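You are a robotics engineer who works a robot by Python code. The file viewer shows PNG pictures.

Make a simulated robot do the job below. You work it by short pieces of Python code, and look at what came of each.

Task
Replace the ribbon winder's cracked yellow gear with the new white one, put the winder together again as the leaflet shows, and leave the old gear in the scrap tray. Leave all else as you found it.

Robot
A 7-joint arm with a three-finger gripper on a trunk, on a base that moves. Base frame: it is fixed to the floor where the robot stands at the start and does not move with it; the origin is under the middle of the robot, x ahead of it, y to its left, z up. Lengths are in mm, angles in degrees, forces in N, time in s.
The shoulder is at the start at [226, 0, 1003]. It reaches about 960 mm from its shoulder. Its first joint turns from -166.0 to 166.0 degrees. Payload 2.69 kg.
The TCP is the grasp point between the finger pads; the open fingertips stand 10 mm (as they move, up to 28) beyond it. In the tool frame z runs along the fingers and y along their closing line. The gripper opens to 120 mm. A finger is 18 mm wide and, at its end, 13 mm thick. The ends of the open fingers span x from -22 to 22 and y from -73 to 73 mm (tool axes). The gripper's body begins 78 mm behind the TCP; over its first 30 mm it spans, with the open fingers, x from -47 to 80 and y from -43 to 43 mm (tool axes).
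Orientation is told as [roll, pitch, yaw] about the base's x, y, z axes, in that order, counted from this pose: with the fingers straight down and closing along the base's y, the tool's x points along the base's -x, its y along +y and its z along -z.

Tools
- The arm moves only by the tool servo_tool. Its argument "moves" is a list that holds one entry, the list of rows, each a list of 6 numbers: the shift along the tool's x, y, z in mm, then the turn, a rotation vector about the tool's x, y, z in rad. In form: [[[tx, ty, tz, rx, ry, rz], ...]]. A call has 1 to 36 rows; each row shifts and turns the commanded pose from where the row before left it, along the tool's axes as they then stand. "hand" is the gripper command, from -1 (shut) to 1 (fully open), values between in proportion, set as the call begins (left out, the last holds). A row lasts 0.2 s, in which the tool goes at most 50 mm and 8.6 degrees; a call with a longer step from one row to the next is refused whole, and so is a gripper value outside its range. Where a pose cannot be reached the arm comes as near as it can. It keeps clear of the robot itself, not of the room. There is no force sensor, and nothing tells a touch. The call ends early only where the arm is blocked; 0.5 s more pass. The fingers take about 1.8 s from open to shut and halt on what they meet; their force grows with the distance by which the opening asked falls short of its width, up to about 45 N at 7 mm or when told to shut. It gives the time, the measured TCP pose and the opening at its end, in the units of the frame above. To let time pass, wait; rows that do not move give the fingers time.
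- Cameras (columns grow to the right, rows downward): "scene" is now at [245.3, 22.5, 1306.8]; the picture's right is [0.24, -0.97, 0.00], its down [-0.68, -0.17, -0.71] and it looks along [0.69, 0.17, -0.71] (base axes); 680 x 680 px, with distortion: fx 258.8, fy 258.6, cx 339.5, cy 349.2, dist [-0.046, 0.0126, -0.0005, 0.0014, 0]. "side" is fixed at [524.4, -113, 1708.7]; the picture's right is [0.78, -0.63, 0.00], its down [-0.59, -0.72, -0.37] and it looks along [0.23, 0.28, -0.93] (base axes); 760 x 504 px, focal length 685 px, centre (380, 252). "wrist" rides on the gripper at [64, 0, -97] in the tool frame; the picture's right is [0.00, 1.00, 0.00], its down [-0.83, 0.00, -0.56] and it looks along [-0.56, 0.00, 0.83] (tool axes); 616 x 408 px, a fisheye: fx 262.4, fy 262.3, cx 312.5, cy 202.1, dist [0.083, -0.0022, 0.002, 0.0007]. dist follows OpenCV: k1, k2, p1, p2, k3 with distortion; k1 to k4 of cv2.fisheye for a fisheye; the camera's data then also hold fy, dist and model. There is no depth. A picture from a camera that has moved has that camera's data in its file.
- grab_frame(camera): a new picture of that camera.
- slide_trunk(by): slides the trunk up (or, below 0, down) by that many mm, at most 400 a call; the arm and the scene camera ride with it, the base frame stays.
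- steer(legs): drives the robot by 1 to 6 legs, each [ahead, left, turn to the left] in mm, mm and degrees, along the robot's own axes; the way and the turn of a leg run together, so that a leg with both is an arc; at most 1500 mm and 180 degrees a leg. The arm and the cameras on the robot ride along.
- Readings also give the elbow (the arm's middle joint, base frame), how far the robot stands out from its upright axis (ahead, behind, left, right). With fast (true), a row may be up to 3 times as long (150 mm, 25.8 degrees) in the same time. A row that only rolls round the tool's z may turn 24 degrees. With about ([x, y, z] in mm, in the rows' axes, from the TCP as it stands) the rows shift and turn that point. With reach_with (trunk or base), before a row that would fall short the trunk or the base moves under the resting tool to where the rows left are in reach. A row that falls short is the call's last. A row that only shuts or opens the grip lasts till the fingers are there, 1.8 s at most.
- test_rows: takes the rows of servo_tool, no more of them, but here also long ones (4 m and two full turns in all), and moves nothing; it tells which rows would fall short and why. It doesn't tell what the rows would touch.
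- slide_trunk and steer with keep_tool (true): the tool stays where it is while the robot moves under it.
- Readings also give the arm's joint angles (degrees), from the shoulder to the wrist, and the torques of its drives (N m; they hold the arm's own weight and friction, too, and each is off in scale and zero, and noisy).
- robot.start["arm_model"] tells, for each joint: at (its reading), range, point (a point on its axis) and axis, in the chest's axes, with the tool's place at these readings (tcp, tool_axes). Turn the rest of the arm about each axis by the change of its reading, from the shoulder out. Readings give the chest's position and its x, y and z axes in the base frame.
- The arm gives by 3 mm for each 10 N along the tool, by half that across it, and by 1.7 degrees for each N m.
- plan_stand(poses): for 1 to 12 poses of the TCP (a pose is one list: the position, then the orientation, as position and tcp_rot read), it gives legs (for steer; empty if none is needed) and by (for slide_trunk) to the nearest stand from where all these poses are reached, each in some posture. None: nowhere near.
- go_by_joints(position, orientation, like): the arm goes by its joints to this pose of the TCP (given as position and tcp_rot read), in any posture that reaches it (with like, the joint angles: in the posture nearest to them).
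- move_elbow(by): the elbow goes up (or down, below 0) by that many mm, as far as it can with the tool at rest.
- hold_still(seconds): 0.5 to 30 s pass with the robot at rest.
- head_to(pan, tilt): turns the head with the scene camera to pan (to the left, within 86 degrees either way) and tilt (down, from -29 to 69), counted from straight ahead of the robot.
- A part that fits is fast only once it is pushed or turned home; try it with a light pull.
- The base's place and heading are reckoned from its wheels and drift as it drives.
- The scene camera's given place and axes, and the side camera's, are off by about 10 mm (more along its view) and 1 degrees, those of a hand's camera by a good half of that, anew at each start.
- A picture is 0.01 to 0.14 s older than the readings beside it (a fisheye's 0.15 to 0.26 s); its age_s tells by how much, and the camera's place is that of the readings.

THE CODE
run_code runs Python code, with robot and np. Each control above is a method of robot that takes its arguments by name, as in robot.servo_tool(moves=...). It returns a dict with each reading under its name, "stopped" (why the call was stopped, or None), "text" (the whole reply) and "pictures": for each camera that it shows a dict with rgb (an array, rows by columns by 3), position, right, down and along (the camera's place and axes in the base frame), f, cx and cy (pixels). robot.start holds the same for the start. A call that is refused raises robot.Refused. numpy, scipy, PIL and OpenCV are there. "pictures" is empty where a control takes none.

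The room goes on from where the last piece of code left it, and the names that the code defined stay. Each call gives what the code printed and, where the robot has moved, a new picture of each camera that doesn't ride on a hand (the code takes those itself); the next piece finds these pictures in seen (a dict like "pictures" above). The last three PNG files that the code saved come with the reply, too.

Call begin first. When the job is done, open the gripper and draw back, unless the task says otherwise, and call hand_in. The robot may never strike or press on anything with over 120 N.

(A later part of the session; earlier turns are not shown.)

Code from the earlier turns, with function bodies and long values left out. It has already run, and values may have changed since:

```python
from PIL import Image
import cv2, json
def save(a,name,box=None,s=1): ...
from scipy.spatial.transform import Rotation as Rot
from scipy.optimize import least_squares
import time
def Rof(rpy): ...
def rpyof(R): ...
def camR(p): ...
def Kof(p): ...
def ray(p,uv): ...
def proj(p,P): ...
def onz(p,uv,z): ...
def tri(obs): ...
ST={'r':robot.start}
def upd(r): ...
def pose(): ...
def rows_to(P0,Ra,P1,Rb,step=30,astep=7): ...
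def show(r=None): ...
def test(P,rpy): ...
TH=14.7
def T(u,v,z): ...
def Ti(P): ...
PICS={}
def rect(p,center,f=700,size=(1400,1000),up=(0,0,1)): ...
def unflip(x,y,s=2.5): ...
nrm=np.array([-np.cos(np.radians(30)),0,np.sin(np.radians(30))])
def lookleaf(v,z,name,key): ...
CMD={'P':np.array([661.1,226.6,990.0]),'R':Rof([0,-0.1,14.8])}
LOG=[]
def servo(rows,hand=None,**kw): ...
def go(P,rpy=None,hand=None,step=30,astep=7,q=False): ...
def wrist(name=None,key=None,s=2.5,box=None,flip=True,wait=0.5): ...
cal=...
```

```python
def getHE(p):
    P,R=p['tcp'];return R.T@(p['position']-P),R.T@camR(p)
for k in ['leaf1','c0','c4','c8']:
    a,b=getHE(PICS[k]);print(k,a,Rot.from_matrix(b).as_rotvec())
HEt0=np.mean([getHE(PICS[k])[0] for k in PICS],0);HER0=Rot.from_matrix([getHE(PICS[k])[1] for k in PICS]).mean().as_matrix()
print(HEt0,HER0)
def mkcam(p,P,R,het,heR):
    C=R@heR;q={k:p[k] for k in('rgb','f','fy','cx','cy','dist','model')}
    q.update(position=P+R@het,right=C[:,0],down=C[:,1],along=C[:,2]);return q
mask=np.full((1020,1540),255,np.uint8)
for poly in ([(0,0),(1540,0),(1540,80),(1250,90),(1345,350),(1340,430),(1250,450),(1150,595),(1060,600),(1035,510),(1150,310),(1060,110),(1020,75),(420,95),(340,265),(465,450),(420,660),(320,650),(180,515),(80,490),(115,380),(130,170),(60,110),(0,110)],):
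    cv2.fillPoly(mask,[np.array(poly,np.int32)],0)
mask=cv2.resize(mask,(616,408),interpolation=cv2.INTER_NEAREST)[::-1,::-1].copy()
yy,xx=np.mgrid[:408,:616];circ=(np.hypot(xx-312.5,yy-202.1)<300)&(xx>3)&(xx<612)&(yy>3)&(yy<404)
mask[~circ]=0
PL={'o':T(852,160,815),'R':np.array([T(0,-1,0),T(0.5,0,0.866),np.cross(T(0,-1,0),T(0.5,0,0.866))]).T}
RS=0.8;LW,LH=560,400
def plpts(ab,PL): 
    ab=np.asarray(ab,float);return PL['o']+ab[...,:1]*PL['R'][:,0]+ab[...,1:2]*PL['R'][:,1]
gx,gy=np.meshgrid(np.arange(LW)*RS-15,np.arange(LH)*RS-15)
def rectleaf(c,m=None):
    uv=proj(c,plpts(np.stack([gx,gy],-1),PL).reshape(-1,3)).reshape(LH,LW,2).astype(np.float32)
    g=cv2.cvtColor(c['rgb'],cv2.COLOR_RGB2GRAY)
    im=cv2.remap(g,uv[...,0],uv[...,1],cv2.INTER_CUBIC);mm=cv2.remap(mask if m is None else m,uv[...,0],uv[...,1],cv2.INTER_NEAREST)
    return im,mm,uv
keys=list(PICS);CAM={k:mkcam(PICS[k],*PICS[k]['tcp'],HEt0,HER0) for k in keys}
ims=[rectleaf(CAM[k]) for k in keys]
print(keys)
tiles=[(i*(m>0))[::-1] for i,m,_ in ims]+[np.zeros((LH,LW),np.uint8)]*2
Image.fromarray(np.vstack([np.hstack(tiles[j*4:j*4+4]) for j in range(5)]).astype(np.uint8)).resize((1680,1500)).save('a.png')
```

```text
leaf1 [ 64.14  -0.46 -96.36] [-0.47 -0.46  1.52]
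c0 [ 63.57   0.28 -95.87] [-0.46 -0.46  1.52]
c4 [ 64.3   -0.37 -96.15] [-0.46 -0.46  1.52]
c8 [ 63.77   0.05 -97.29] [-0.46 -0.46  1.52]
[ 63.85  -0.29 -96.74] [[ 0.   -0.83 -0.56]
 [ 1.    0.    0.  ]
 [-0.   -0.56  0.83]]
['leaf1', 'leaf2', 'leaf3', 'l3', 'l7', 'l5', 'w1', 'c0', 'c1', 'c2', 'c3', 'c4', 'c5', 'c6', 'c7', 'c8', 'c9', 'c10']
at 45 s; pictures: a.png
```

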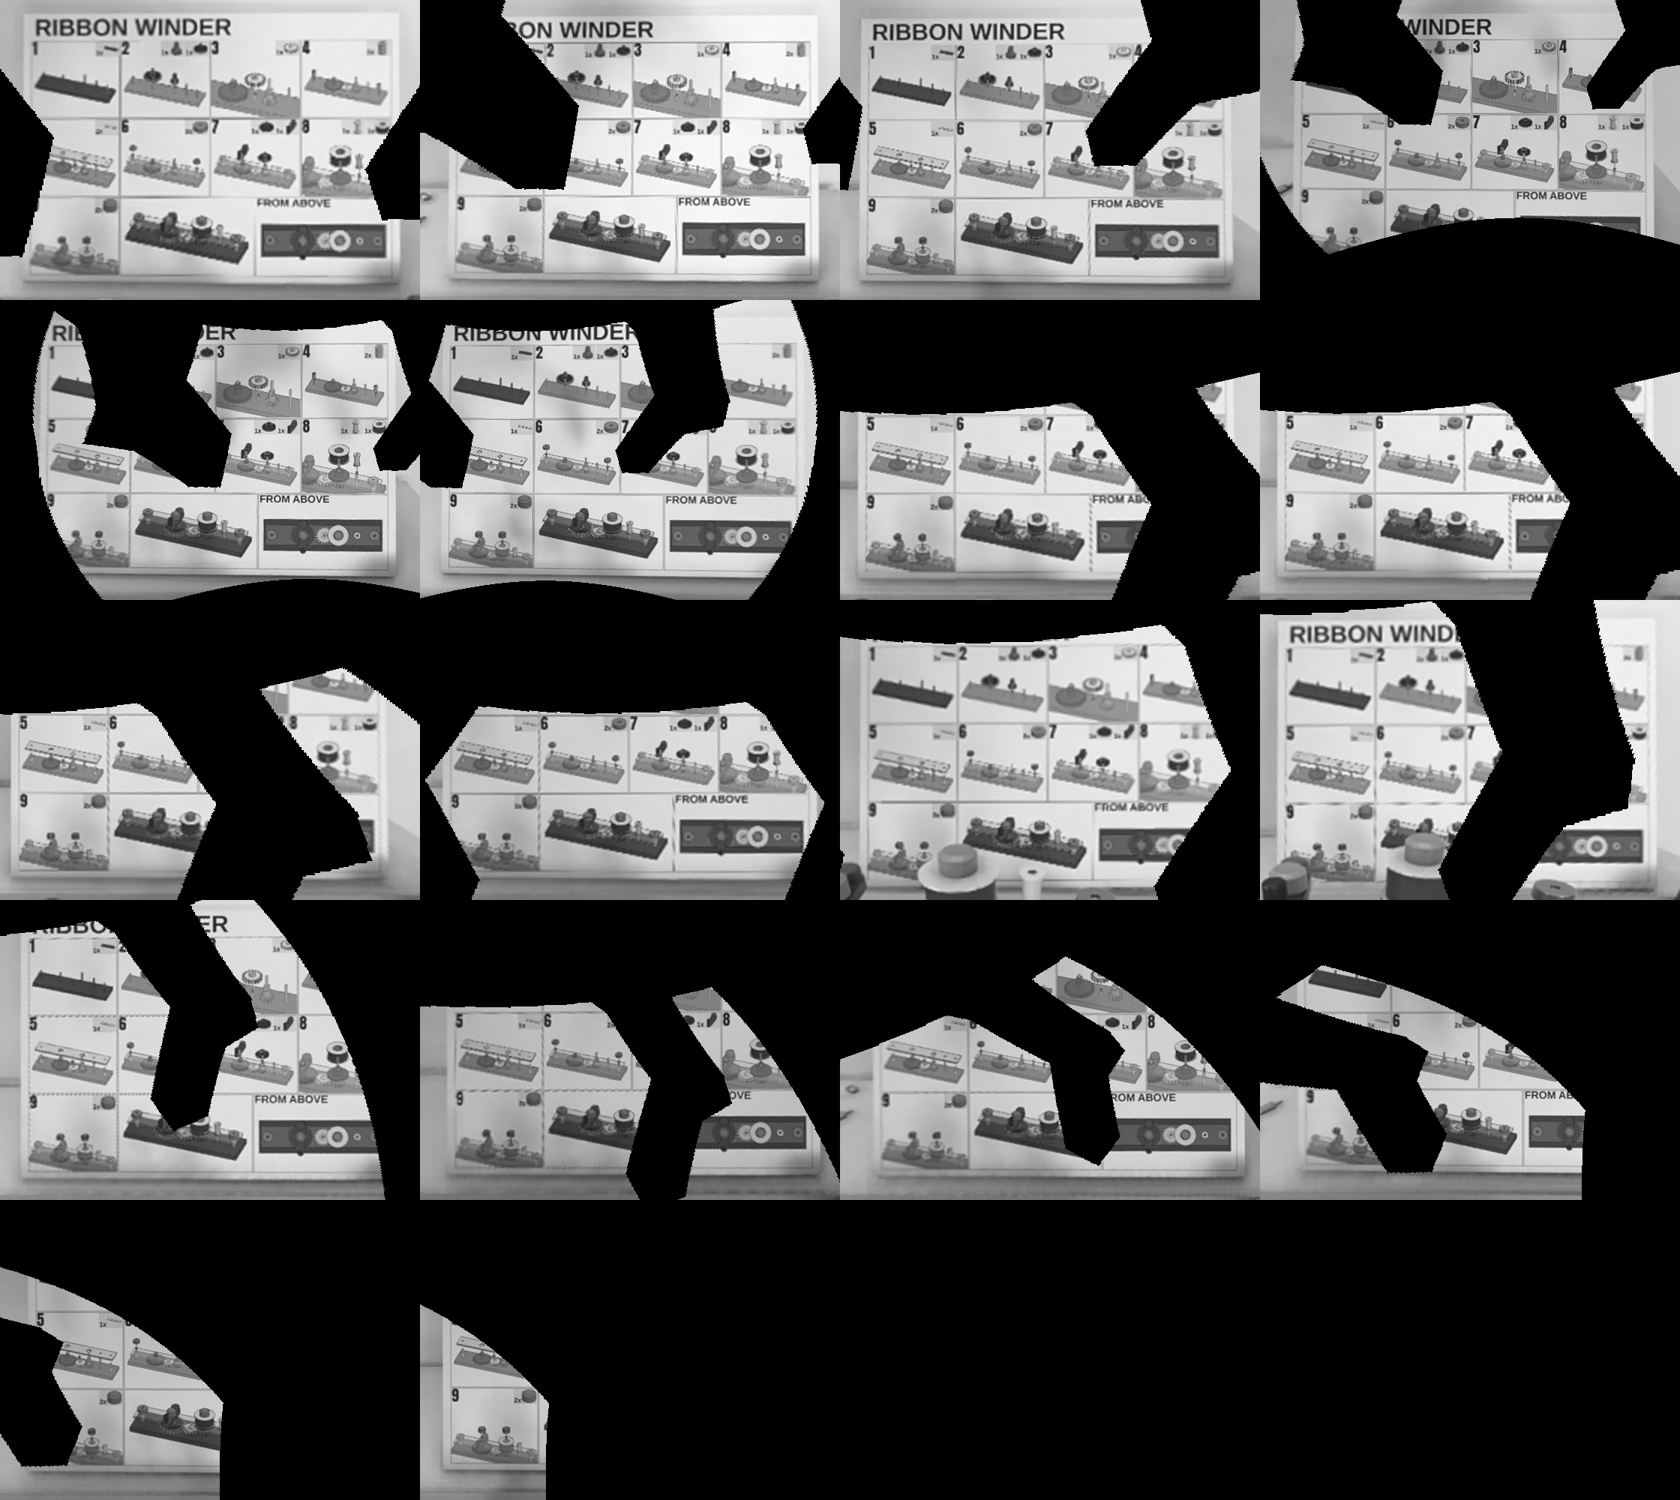

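```python
from scipy.sparse import lil_matrix
def hp(im,m):
    f=im.astype(np.float32);mm=(m>0).astype(np.float32)
    return (cv2.GaussianBlur(f,(0,0),1.0)/np.maximum(cv2.GaussianBlur(f*mm,(0,0),10)/np.maximum(cv2.GaussianBlur(mm,(0,0),10),1e-3),1)-1)
def matchleaf(c,ref,feats,srch,m=None,thr=0.8,h=13):
    im,mm,uv=rectleaf(c,m);f=hp(im,mm);out=[]
    me=cv2.erode(mm,np.ones((2*h+1,2*h+1),np.uint8))
    for j,(x,y) in enumerate(feats):
        x0,y0=max(0,x-h-srch),max(0,y-h-srch);w_=f[y0:y+h+srch+1,x0:x+h+srch+1]
        s=cv2.matchTemplate(w_,ref[y-h:y+h+1,x-h:x+h+1],cv2.TM_CCOEFF_NORMED)
        iy,ix=np.unravel_index(s.argmax(),s.shape)
        if s[iy,ix]<thr or iy in(0,s.shape[0]-1) or ix in (0,s.shape[1]-1):continue
        X,Y=x0+ix+h,y0+iy+h
        if me[Y,X]==0:continue
        g=np.array([s[iy,ix+1]-s[iy,ix-1],s[iy+1,ix]-s[iy-1,ix]])/2
        hxy=(s[iy+1,ix+1]+s[iy-1,ix-1]-s[iy+1,ix-1]-s[iy-1,ix+1])/4
        H=np.array([[s[iy,ix+1]+s[iy,ix-1]-2*s[iy,ix],hxy],[hxy,s[iy+1,ix]+s[iy-1,ix]-2*s[iy,ix]]])
        if np.linalg.eigvalsh(H)[1]>-0.008:continue
        d=-np.linalg.solve(H,g)
        if np.abs(d).max()>1:continue
        out.append((j,X+d[0],Y+d[1]))
    if len(out)<6:return np.zeros(0,int),np.zeros((0,2))
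    out=np.array(out);J=out[:,0].astype(int)
    _,inl=cv2.findHomography(feats[J].astype(np.float32),out[:,1:].astype(np.float32),cv2.RANSAC,2.5);inl=inl.ravel()>0
    return J[inl],proj(c,plpts(out[inl,1:]*RS-15,PL))
def getfeats(ref,m):
    me=cv2.erode(m,np.ones((29,29),np.uint8));me[:30]=0;me[-20:]=0;me[:,:30]=0;me[:,-40:]=0
    return cv2.goodFeaturesToTrack(ref,220,0.03,10,mask=me,blockSize=9).reshape(-1,2).astype(int)
ref=hp(*ims[0][:2]);feats=getfeats(ref,ims[0][1])
OBS={k:matchleaf(CAM[k],ref,feats,32) for k in keys};print(len(feats),{k:len(OBS[k][0]) for k in keys})
def prior(p):
    P,R=p['tcp'];Rc=camR(p)@HER0.T;Pc=p['position']-Rc@np.array([64,0,-96.7])
    Ps=[P,Pc];Rs=[R,Rc]
    if 'cmd' in p: Ps+= [p['cmd'][0]]*3;Rs+=[p['cmd'][1]]*3
    return np.mean(Ps,0),Rot.from_matrix(Rs).mean().as_matrix(),(0.5 if 'cmd' in p else 0.9)
def BA(keys,OBS,feats):
    n=len(keys);nf=len(feats);ab0=feats*RS-15;pr=[prior(PICS[k]) for k in keys]
    def unpack(x):
        het=HEt0+x[:3];heR=HER0@Rot.from_rotvec(x[3:6]/200).as_matrix()
        pl={'o':PL['o']+x[6:9],'R':Rot.from_rotvec(x[9:12]/200).as_matrix()@PL['R']}
        ps=[(pr[i][0]+x[12+6*i:15+6*i],Rot.from_rotvec(x[15+6*i:18+6*i]/200).as_matrix()@pr[i][1]) for i in range(n)]
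        return het,heR,pl,ps,ab0+x[12+6*n:].reshape(-1,2)
    def res(x):
        het,heR,pl,ps,ab=unpack(x);X=plpts(ab,pl);o=[]
        for i,k in enumerate(keys):
            J,uv=OBS[k];o.append((proj(mkcam(PICS[k],*ps[i],het,heR),X[J])-uv).ravel()/0.4)
        for i in range(n):o.append(x[12+6*i:15+6*i]/pr[i][2]);o.append(x[15+6*i:18+6*i]/200/np.radians(0.2))
        o.append(x[12+6*n:]/30);o.append(x[:3]/10)
        return np.concatenate(o)
    N=12+6*n+2*nf;M=len(res(np.zeros(N)));Sp=lil_matrix((M,N),dtype=int);r0=0
    for i,k in enumerate(keys):
        J,_=OBS[k];Sp[r0:r0+2*len(J),:12]=1;Sp[r0:r0+2*len(J),12+6*i:18+6*i]=1
        for a,j in enumerate(J):Sp[r0+2*a:r0+2*a+2,12+6*n+2*j:14+6*n+2*j]=1
        r0+=2*len(J)
    nobs=r0
    for a in range(6*n+2*nf):Sp[r0+a,12+a]=1
    for a in range(3):Sp[r0+6*n+2*nf+a,a]=1
    from scipy.optimize._numdiff import approx_derivative,group_columns
    Sp=Sp.tocsr();gr=group_columns(Sp);x=np.zeros(N)
    for it in range(10):
        r_=res(x);Jm=approx_derivative(res,x,sparsity=(Sp,gr),method='2-point').toarray();wt=np.ones(M)
        wt[:nobs]=1/np.sqrt(1+(r_[:nobs]/(10 if it<3 else 1.5))**2)
        A=Jm*wt[:,None];Hh=A.T@A;x=x-np.linalg.solve(Hh+1e-9*np.eye(N),A.T@(r_*wt))
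    r_=res(x);print('rms px',np.sqrt(np.mean(r_[:nobs]**2))*0.4,'sd',np.sqrt(np.diag(np.linalg.inv(Hh)))[:6])
    return unpack(x),x
t0=time.time();(HEt,HER,pl,ps,ab),x=BA(keys,OBS,feats);print(time.time()-t0,HEt,np.degrees(x[3:6]/200))
PL=pl;CAM={k:mkcam(PICS[k],*ps[i],HEt,HER) for i,k in enumerate(keys)}
def mosaic():
    acc=0;ws=0
    for k in keys:
        if k in('c3','c4'):continue
        im,mm,uv=rectleaf(CAM[k]);sc=np.abs(np.gradient(uv[...,0],axis=1)*np.gradient(uv[...,1],axis=0)-np.gradient(uv[...,0],axis=0)*np.gradient(uv[...,1],axis=1))
        w_=cv2.GaussianBlur((cv2.erode(mm,np.ones((9,9),np.uint8))>0).astype(np.float32),(0,0),2)*np.minimum(sc,1.5);acc=acc+w_*hp(im,mm);ws=ws+w_
    return (acc/np.maximum(ws,1e-3)).astype(np.float32),((ws>0.05)*255).astype(np.uint8)
for it in range(2):
    ref,rm=mosaic();feats=getfeats(ref,rm)
    OBS={k:matchleaf(CAM[k],ref,feats,5) for k in keys}
    (HEt,HER,pl,ps,ab),x=BA(keys,OBS,feats);print(HEt,np.degrees(x[3:6]/200))
    PL=pl;CAM={k:mkcam(PICS[k],*ps[i],HEt,HER) for i,k in enumerate(keys)}
for i,k in enumerate(keys):
    p=PICS[k];b=p.get('cmd',p['tcp']);print(k,len(OBS[k][0]),Ti(ps[i][0]-b[0]),np.degrees(Rot.from_matrix(ps[i][1]@b[1].T).as_rotvec()),Ti(ps[i][0]-p['tcp'][0]))
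print(Ti(PL['o']),Ti(PL['R'].T))
Image.fromarray(np.clip(ref[::-1]*200+180,0,255).astype(np.uint8)).resize((1120,800)).save('a.png')
```

```text
220 {'leaf1': 218, 'leaf2': 173, 'leaf3': 182, 'l3': 114, 'l7': 139, 'l5': 153, 'w1': 79, 'c0': 80, 'c1': 59, 'c2': 117, 'c3': 158, 'c4': 121, 'c5': 102, 'c6': 74, 'c7': 76, 'c8': 36, 'c9': 37, 'c10': 10}
rms px 0.08528958141102498 sd [0.4  0.42 0.76 0.31 0.32 0.31]
1.7208917140960693 [ 61.88  -5.14 -90.78] [-0.42  0.45 -0.06]
rms px 0.0550938486619479 sd [0.38 0.4  0.74 0.3  0.31 0.31]
[ 61.96  -5.23 -90.8 ] [-0.42  0.47 -0.05]
rms px 0.05461030375400225 sd [0.38 0.4  0.74 0.3  0.31 0.31]
[ 61.96  -5.23 -90.8 ] [-0.42  0.47 -0.05]
leaf1 210 [0.35 0.23 0.4 ] [ 0.12 -0.11  0.03] [0.35 0.23 0.4 ]
leaf2 169 [-0.36  0.14 -0.62] [ 0.18 -0.29 -0.14] [-0.36  0.14 -0.62]
leaf3 187 [-0.14 -0.09  1.53] [ 0.2  -0.31 -0.05] [-0.14 -0.09  1.53]
l3 132 [ 0.81 -0.52  0.71] [ 0.13 -0.06 -0.16] [ 0.81 -0.52  0.71]
l7 137 [ 0.22 -1.05 -0.08] [ 0.03 -0.   -0.1 ] [ 0.22 -1.05 -0.08]
l5 147 [-0.3  -1.08  0.75] [0.06 0.08 0.16] [-0.3  -1.08  0.75]
w1 81 [ 0.8   0.6  -0.29] [ 0.05 -0.09 -0.01] [ 0.8   0.6  -0.29]
c0 81 [ 0.68  0.34 -0.14] [-0.01  0.23  0.13] [ 0.43 -0.22 -1.24]
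c1 63 [-1.02 -0.15  0.2 ] [-0.14  0.34 -0.04] [ 0.11 -0.63 -0.7 ]
c2 114 [ 0.38 -0.28 -0.03] [-0.02  0.13  0.07] [ 0.42 -0.01 -0.63]
c3 164 [-0.13 -0.04  0.43] [ 0.13 -0.02  0.16] [1.31 0.11 0.43]
c4 121 [-1.22  0.74  0.09] [-0.1  -0.04 -0.04] [0.45 0.39 0.69]
c5 109 [-0.13 -0.79 -0.32] [-0.11  0.06 -0.16] [-0.49 -0.51 -0.32]
c6 74 [-1.29  0.78 -0.52] [-0.21  0.27  0.15] [-0.16 -1.17 -0.22]
c7 75 [-0.84  0.27  0.69] [-0.03  0.    0.05] [ 0.78  0.11 -0.41]
c8 35 [0.21 0.14 0.35] [-0.06 -0.04  0.22] [-0.51 -0.38  0.45]
c9 32 [ 1.74 -0.06  0.34] [-0.05 -0.19  0.13] [ 0.05 -0.24 -0.16]
c10 15 [ 0.56  0.52 -0.83] [-0.07  0.1   0.17] [-1.29  0.    0.47]
[873.33 159.71 806.93] [[-0.   -1.    0.  ]
 [ 0.5  -0.    0.87]
 [-0.87  0.    0.5 ]]
at 45 s; pictures: a.png
```

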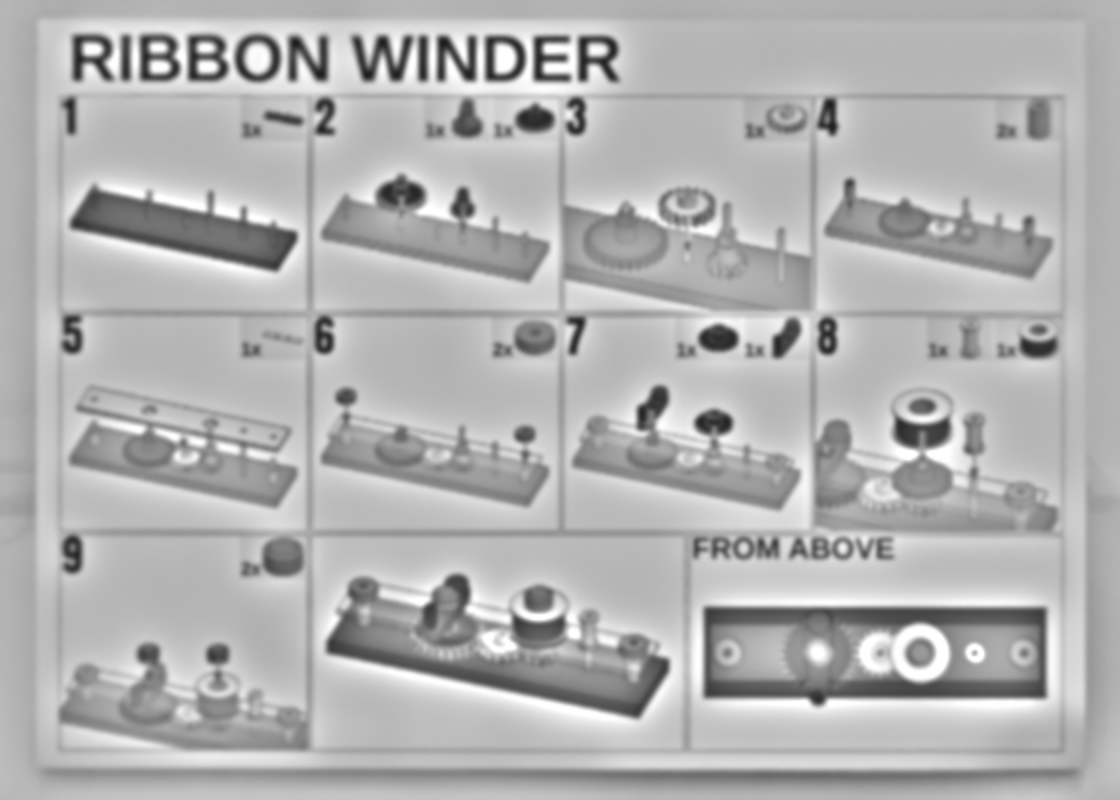

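```python
LX=plpts(ab,PL);LREF=ref.copy();LF=feats.copy()
allmask=(circ*255).astype(np.uint8)
def loc(p,verbose=True):
    P,R,sd=prior(p);x=np.zeros(6)
    def cam(x): return mkcam(p,P+x[:3],Rot.from_rotvec(x[3:]/200).as_matrix()@R,HEt,HER)
    n=0;rms=0
    for srch in (8,3):
        J,uv=matchleaf(cam(x),LREF,LF,srch,m=mask if p.get('width',120)>115 else allmask,thr=0.9)
        n=len(J)
        if n<6:break
        def f(x): return np.r_[(proj(cam(x),LX[J])-uv).ravel()/0.15,x[:3]/0.8,x[3:]/200/np.radians(0.2)]
        s=least_squares(f,x,loss='soft_l1');x=s.x;rms=np.sqrt(np.mean(s.fun[:-6]**2))*0.15
    c=cam(x);c['P']=P+x[:3];c['R']=Rot.from_rotvec(x[3:]/200).as_matrix()@R;c['n']=n;c['width']=p.get('width')
    if verbose: print('loc n',n,'rms %.2f'%rms,'tcp',Ti(c['P']),'rpy',rpyof(c['R'])-[0,0,TH],'-cmd',Ti(c['P']-p['cmd'][0]) if 'cmd' in p else '')
    return c
for i,k in enumerate(keys):CAM[k]['P'],CAM[k]['R']=ps[i]
def TT(a):
    a=np.asarray(a,float);c,s=np.cos(np.radians(TH)),np.sin(np.radians(TH))
    return np.stack([c*a[...,0]-s*a[...,1],s*a[...,0]+c*a[...,1],a[...,2]],-1)
def circ3(u,v,z,r,a): return TT(np.c_[u+r*np.cos(a),v+r*np.sin(a),np.full(len(a),z)])
def samp(c,uv):
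    uv=np.asarray(uv,np.float32);im=c['rgb'].astype(np.float32)
    return cv2.remap(im,uv[...,0],uv[...,1],cv2.INTER_CUBIC)
def edges(c,pts,nrm,rng=2.5,thr=10):
    s=np.arange(-rng-0.5,rng+0.51,0.125);uv=pts[:,None]+s[None,:,None]*nrm[:,None]
    g=samp(c,uv);d=np.linalg.norm(g[:,8:]-g[:,:-8],axis=2);i=d.argmax(1);pk=d.max(1)
    ok=(pk>thr)&(i>0)&(i<d.shape[1]-1)
    return pts+s[4:-4][i][:,None]*nrm,ok
def fitcirc(cams,x0,fix=(),rng=2.5,arc=None,its=4,thr=10,verbose=True):
    x=np.array(x0,float);free=[i for i in range(4) if i not in fix]
    for it in range(its):
        D=[]
        for c in cams:
            a=np.linspace(0,2*np.pi,72,endpoint=False)
            if arc is not None:
                d=Ti(c['position'])-x[:3];a=np.arctan2(d[1],d[0])+np.radians(np.concatenate([np.arange(l,h+.1,5) for l,h in np.reshape(arc,(-1,2))]))
            p0=proj(c,circ3(*x,a));t=proj(c,circ3(*x,a+0.01))-p0;nr=np.c_[t[:,1],-t[:,0]];nr/=np.linalg.norm(nr,axis=1)[:,None]
            e,ok=edges(c,p0,nr,rng if it<its-2 else min(rng,1.25),thr);D.append((c,a[ok],e[ok],nr[ok]))
        def f(y):
            xx_=x.copy();xx_[free]=y
            return np.concatenate([((proj(c,circ3(*xx_,a))-e)*nr).sum(1) for c,a,e,nr in D])
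        s=least_squares(f,x[free],loss='cauchy',f_scale=0.3);x[free]=s.x
    if verbose:print('circle',x,'n',len(s.fun),'mad %.2f'%np.median(np.abs(s.fun)))
    return x
def view(c,cen,half=45,size=700,circles=(),pts=(),lines=()):
    C=TT(cen);a=C-c['position'];dist=np.linalg.norm(a);a/=dist
    rt=-c['right']-a*(-c['right']@a);rt/=np.linalg.norm(rt);dn=np.cross(a,rt);f=size/2/half*dist
    X,Y=np.meshgrid((np.arange(size)-size/2)/f,(np.arange(size)-size/2)/f)
    uv=proj(c,(c['position']+100*(a+X[...,None]*rt+Y[...,None]*dn)).reshape(-1,3)).reshape(size,size,2).astype(np.float32)
    im=cv2.remap(c['rgb'],uv[...,0],uv[...,1],cv2.INTER_CUBIC)
    def pj(P):
        d=P-c['position'];return np.c_[d@rt/(d@a),d@dn/(d@a)]*f+size/2
    for cc in circles:
        for q in pj(circ3(*cc,np.linspace(0,2*np.pi,36,endpoint=False))):cv2.circle(im,(int(q[0]*16),int(q[1]*16)),20,(0,255,0),-1,cv2.LINE_AA,4)
    for q in (pj(TT(pts)) if len(pts) else []):cv2.drawMarker(im,(int(round(q[0])),int(round(q[1]))),(255,0,255),cv2.MARKER_CROSS,12,1)
    for l in lines:
        cv2.polylines(im,[(pj(TT(l))*16).astype(np.int32)],False,(0,255,255),1,cv2.LINE_AA,4)
    vc=dict(position=c['position'],right=rt,down=dn,along=a,f=f,cx=size/2,cy=size/2)
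    VC.append(vc);return im
VC=[]
def sheet(ims,name,cols=2):
    ims=list(ims)
    while len(ims)%cols:ims.append(np.zeros_like(ims[0]))
    Image.fromarray(np.vstack([np.hstack(ims[i:i+cols]) for i in range(0,len(ims),cols)])).save(name)
def U(x,y): return (615.5-(x+.5)/2.5,407.5-(y+.5)/2.5)
def tr(*o):
    X,e=tri([(CAM[k],U(x,y)) for k,x,y in o]);return Ti(X),e
print('nutR',tr(('c3',931,531),('c8',822,734),('w1',1057,578),('leaf1',790,836)))
print('roller',tr(('c3',814,483),('c8',822,569),('c9',822,958),('w1',961,550)))
print('nutL',tr(('c8',801,218),('c9',803,367),('leaf1',223,773)))
print('capS',tr(('c3',671,441),('c8',820,413),('c9',824,758),('w1',820,522)))
print('capC',tr(('c8',807,292),('c9',810,505),('w1',557,555)))
print('plate FR',tr(('c3',984,606),('c8',734,797),('w1',1097,657),('leaf1',829,915)))
print('plate BR',tr(('c3',963,545),('c8',905,796),('leaf1',823,802)))
print('plate FL',tr(('c3',230,582),('c8',755,228),('c9',746,366),('leaf1',187,833)))
print('plate BL',tr(('c8',846,229),('c9',857,367),('leaf1',243,752)))
print('base FR',tr(('c3',990,688),('c8',695,820),('w1',1082,708)))
print('base FL',tr(('c3',231,655),('c9',720,400),('w1',353,693)))
print('board BL',tr(('c8',928,241),('c9',950,353),('leaf1',253,709)))
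print('gear',tr(('c3',1491,725),('w1',1471,774),('leaf1',1336,1018)))
print('tray',tr(('c3',1185,510),('w1',1270,482),('leaf1',1093,730)),tr(('c3',1426,602),('w1',1459,622),('leaf1',1322,846)))
```

```text
nutR (array([753.36, -68.61, 864.81]), array([0.48, 0.25, 0.49, 0.37]))
roller (array([753.01, -22.94, 885.74]), array([0.33, 0.2 , 0.23, 0.24]))
nutL (array([753.95, 203.55, 869.86]), array([0.32, 0.19, 0.18]))
capS (array([753.51,  27.63, 901.68]), array([0.36, 0.62, 0.71, 0.84]))
capC (array([753.49, 121.42, 880.23]), array([0.18, 0.18, 0.04]))
plate FR (array([725.84, -85.  , 849.82]), array([0.7 , 0.93, 1.07, 0.86]))
plate BR (array([781.19, -87.1 , 844.1 ]), array([5.25, 2.38, 3.26]))
plate FL (array([727.81, 222.97, 851.69]), array([1.09, 0.65, 0.08, 1.42]))
plate BL (array([781.62, 221.76, 851.99]), array([0.67, 0.87, 1.5 ]))
base FR (array([712.39, -89.1 , 822.01]), array([0.12, 0.54, 0.49]))
base FL (array([713.6 , 228.3 , 822.92]), array([0.18, 0.33, 0.36]))
board BL (array([851.2 , 290.27, 803.38]), array([0.55, 0.17, 0.66]))
gear (array([ 651.83, -295.94,  836.21]), array([0.13, 0.25, 0.19]))
tray (array([ 832.52, -242.62,  828.39]), array([0.88, 1.17, 1.12])) (array([ 734.18, -341.24,  833.37]), array([0.61, 0.75, 0.62]))
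at 45 s; pictures: none, as the robot has not moved
```

```python
C_=lambda *k:[CAM[i] for i in k]
G={}
G['nutR']=fitcirc(C_('c3','c8','c7','c2','leaf1','c6'),(753.4,-68.6,865,14),arc=(100,260))
G['nutRb']=fitcirc(C_('c3','c8','c7','c2','leaf1','c6'),(753.4,-68.6,865,14))
G['nutL']=fitcirc(C_('c8','c9','c10','c1','c4','c5'),(753.9,204,866,14))
G['roller']=fitcirc(C_('c3','c8','c9','c7','c2','c0','c6'),(753,-23,885.7,8))
G['spool']=fitcirc(C_('c3','c8','c9','c7','c2','c0','c6','c4'),(753.5,27.6,888,25))
G['capS']=fitcirc(C_('c3','c8','c9','c7','c2','c0','c6','c4'),(753.5,27.6,899,12),arc=(70,290))
G['capC']=fitcirc(C_('c8','c9','c10','c1','c0','c4','c5'),(753.5,121.4,878,12),arc=(70,290))
cs=list(G.values())
sheet([view(CAM[k],cen,50,600,cs) for k,cen in [('c3',(753,-45,865)),('c8',(753,-45,865)),('c3',(753,27,875)),('c4',(753,121,865)),('c9',(753,121,865)),('c4',(753,200,855))]],'a.png',3)
```

```text
circle [753.49 -68.67 865.78  13.14] n 192 mad 0.22
circle [753.09 -68.89 865.03  13.79] n 392 mad 0.25
circle [754.71 208.02 865.09  13.64] n 408 mad 0.26
circle [752.89 -22.8  885.43   9.16] n 442 mad 0.24
circle [753.38  27.96 886.47  28.25] n 518 mad 0.25
circle [753.35  28.06 899.54  13.34] n 313 mad 0.23
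circle [753.89 122.81 877.42  13.47] n 297 mad 0.26
at 45 s; pictures: a.png
```

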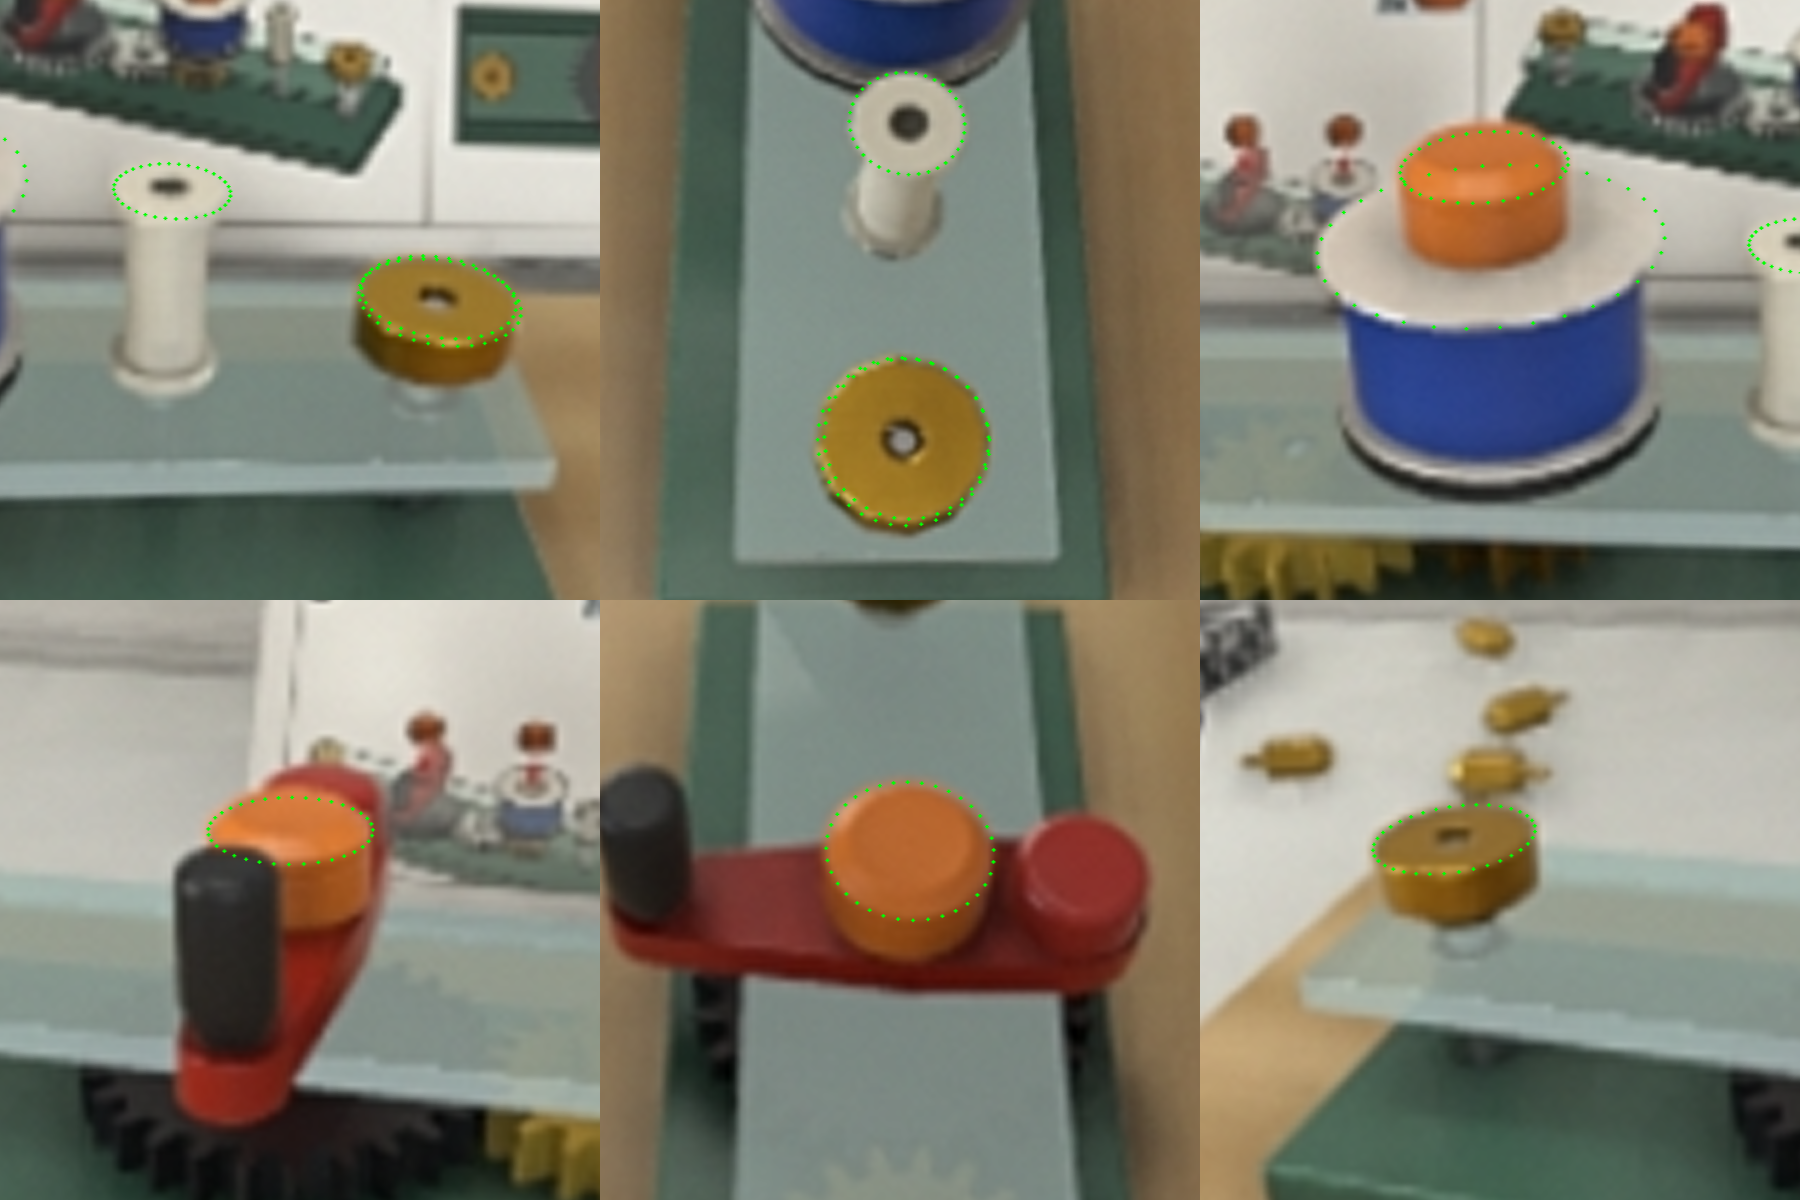

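```python
go(T(680,100,990),[0,0,TH+45]);go(T(620,50,960),[0,0,TH])
def hand(wd,n=1):
    r=servo([[0]*6]*n,hand=np.clip(wd/60-1,-1,1));return r
for wd in (80,60,40,26,14,0):
    r=hand(wd);p=wrist(None,'h%d'%wd);print(wd,r['width'],ST['r']['width'],r['time_s'])
ims=[cv2.resize(PICS['h%d'%wd]['rgb'][::-1,::-1][60:330,150:480],None,fx=2,fy=2,interpolation=cv2.INTER_CUBIC) for wd in (80,60,40,26,14,0)]
sheet(ims,'a.png',3)
```

```text
t 46.4 cmd [680. 100. 990.] err [ 0.52 -0.53  0.1 ] [ 0.07  0.31 -0.  ] w 120.2 q [-84.5, 108.5, 73.1, 95.4, 69.4, 104.4, 104.1]
t 48.2 cmd [620.  50. 960.] err [ 0.36 -0.92 -0.5 ] [ 0.24  0.27 -0.3 ] w 120.2 q [-88.9, 104.4, 69.6, 112.8, 68.5, 102.6, 136.7]
80 80.0 80.0 49.1
60 59.9 59.9 50.4
40 40.0 40.0 51.7
26 26.2 26.0 52.8
14 13.9 13.9 54.0
0 0.0 0.0 55.0
at 56 s; pictures: scene, side, a.png
```

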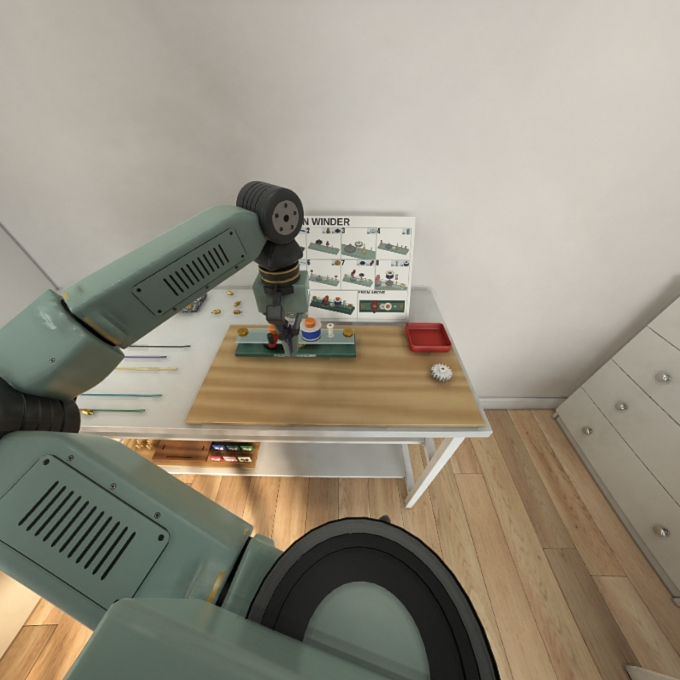

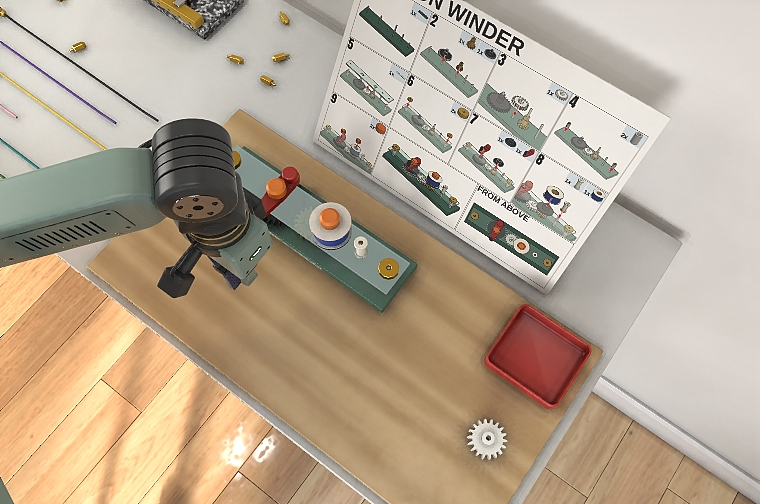

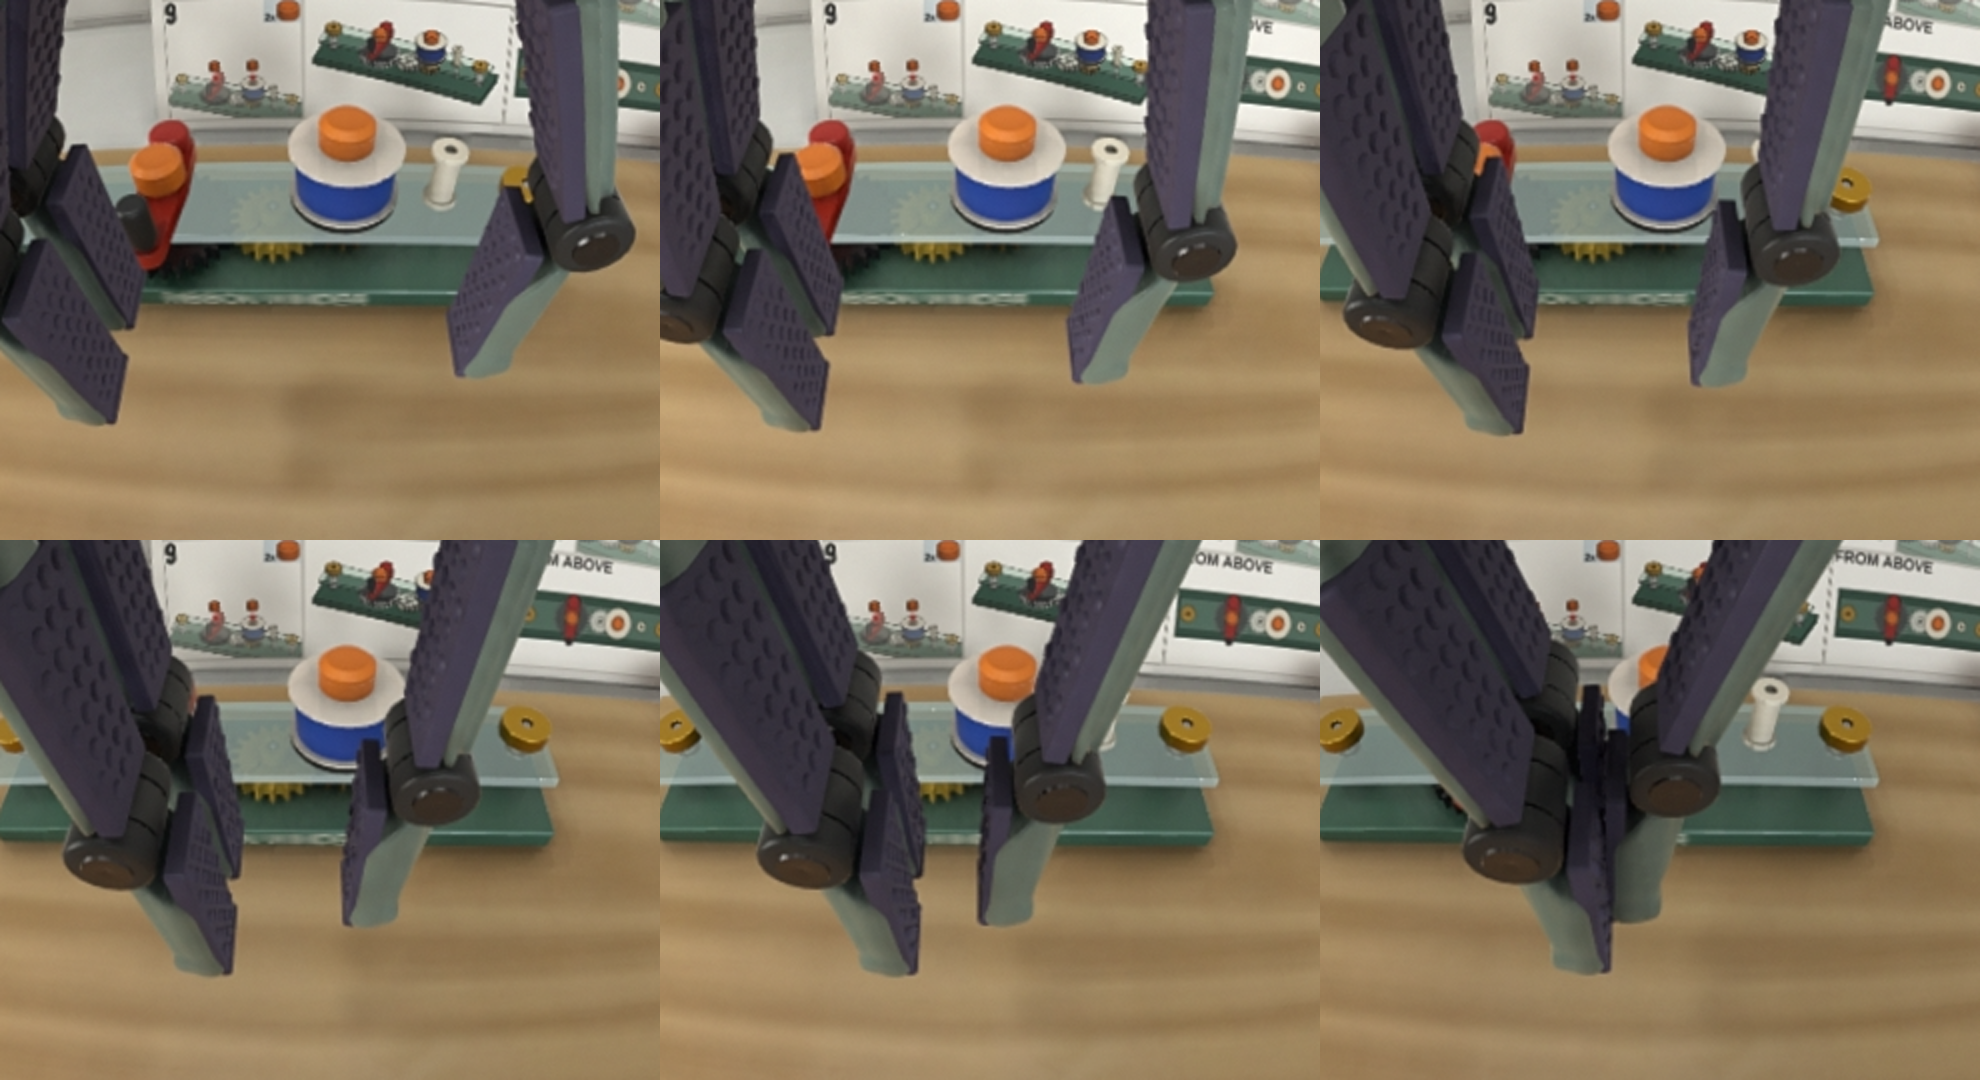

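```python
TC=mkcam(PICS['h0'],np.zeros(3),np.eye(3),HEt,HER)
def onx(uv,x):
    d=ray(TC,uv)[0];return TC['position']+d*(x-TC['position'][0])/d[0]
def UU(X,Y):
    X%=660;Y%=540;return (615-(150+(X+.5)/2-.5),407-(60+(Y+.5)/2-.5))
for wd,a,b,c_ in [(80,(117,423),(134,327),(456,376)),(60,(821,429),(834,334),(1073,381)),(40,(1522,432),(1533,337),(1692,385)),(26,(232,973),(241,876),(343,924)),(14,(917,972),(922,876),(979,924)),(0,(1611,971),(1611,876),(1614,920))]:
    print(wd,onx(UU(*a),22),onx(UU(*b),-4),onx(UU(*c_),9))
print(120,onx(U(392,646),22),onx(U(429,523),-4),onx(U(1066,584),9))
print('pad top',onx(UU(165,870),22),onx(UU(364,742),-9))
c=loc(PICS['h26'])
```

```text
80 [22.   40.43 23.87] [-4.   40.56 23.29] [  9.   -40.52  23.8 ]
60 [22.   30.27 26.66] [-4.   30.55 26.62] [  9.   -30.26  26.35]
40 [22.   20.48 27.7 ] [-4.   20.36 27.92] [  9.   -20.34  28.55]
26 [22.   13.3  27.78] [-4.   12.9  27.21] [  9.   -13.11  27.89]
14 [22.    7.27 26.64] [-4.    7.44 27.11] [ 9.   -7.21 27.91]
0 [22.   -0.69 25.57] [-4.   -0.05 27.  ] [ 9.   -1.12 25.62]
120 [22.   61.33 10.77] [-4.   60.82 10.06] [  9.   -60.15   9.53]
pad top [ 22.    17.63 -20.9 ] [ -9.   -15.38 -17.08]
loc n 60 rms 0.06 tcp [620.63  49.54 959.4 ] rpy [0.08 0.11 0.03] -cmd [ 0.63 -0.46 -0.6 ]
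at 56 s; pictures: none, as the robot has not moved
```

```python
def shot(key=None,name=None,verbose=True):
    p=wrist(name,key);c=loc(p,verbose)
    if key:CAM[key]=c
    return c
hand(120)
go(T(640,-280,930),[0,0,TH]);shot('g0')
go(T(620,-260,885),[0,-20,TH+10]);shot('g1','a.png')
go(T(680,-240,920),[0,0,TH+20]);shot('g2')
go(T(660,-60,900),[0,-30,TH]);
go(T(660,60,870),[0,-50,TH]);shot('s0','b.png')
go(T(660,160,870),[0,-50,TH]);shot('s1')
go(T(660,-40,870),[0,-50,TH]);shot('s2','c.png')
```

```text
t 60.4 cmd [ 640. -280.  930.] err [ 0.91 -1.65  0.3 ] [0.26 0.17 0.1 ] w 119.6 q [-41.2, 109.8, 81.5, 102.5, 68.7, 93.9, 101.7]
loc n 27 rms 0.05 tcp [ 642.13 -280.45  929.99] rpy [ 0.05  0.11 -0.02] -cmd [ 2.13 -0.45 -0.01]
t 62.1 cmd [ 620. -260.  885.] err [0.13 0.44 0.9 ] [-0.08  0.18 -0.3 ] w 119.6 q [-45.7, 108.8, 82.9, 123.6, 89.7, 89.9, 76.4]
loc n 78 rms 0.05 tcp [ 621.07 -260.21  885.42] rpy [ -0.06 -19.81   9.7 ] -cmd [ 1.07 -0.21  0.42]
t 63.9 cmd [ 680. -240.  920.] err [-0.81  1.03  0.4 ] [-0.42  0.08 -0.1 ] w 119.6 q [-45.1, 105.0, 80.3, 99.4, 73.2, 96.6, 88.8]
loc n 44 rms 0.04 tcp [ 682.15 -238.8   919.83] rpy [-0.18  0.2  19.92] -cmd [ 2.15  1.2  -0.17]
t 66.2 cmd [660. -60. 900.] err [ 1.82  1.13 -0.8 ] [-0.3   0.13 -0.05] w 119.6 q [-83.8, 99.1, 75.4, 135.3, 100.8, 82.1, 111.0]
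t 67.7 cmd [660.  60. 870.] err [-1.03  1.49  1.3 ] [-0.27  0.03 -0.01] w 119.6 q [-111.2, 87.2, 83.5, 144.3, 125.4, 63.6, 124.6]
loc n 134 rms 0.06 tcp [658.99  60.92 870.76] rpy [ -0.28 -49.87   0.27] -cmd [-1.01  0.92  0.76]
t 70.0 cmd [660. 160. 870.] err [0.33 1.63 0.6 ] [-0.34  0.01 -0.08] w 119.6 q [-119.7, 72.8, 78.8, 134.6, 117.1, 65.0, 151.8]
loc n 100 rms 0.05 tcp [659.99 161.18 871.25] rpy [ -0.28 -49.84   0.29] -cmd [-0.01  1.18  1.25]
t 72.1 cmd [660. -40. 870.] err [ 1.96 47.47  0.5 ] [-0.3   0.13  0.09] w 119.6 q [-99.9, 73.9, 80.8, 146.8, 133.5, 81.0, 123.3]
loc n 0 rms 0.00 tcp [660.99 -20.98 870.31] rpy [ -0.15 -49.9    0.15] -cmd [ 0.99 19.02  0.31]
at 73 s; pictures: scene, side, a.png, b.png, c.png
```

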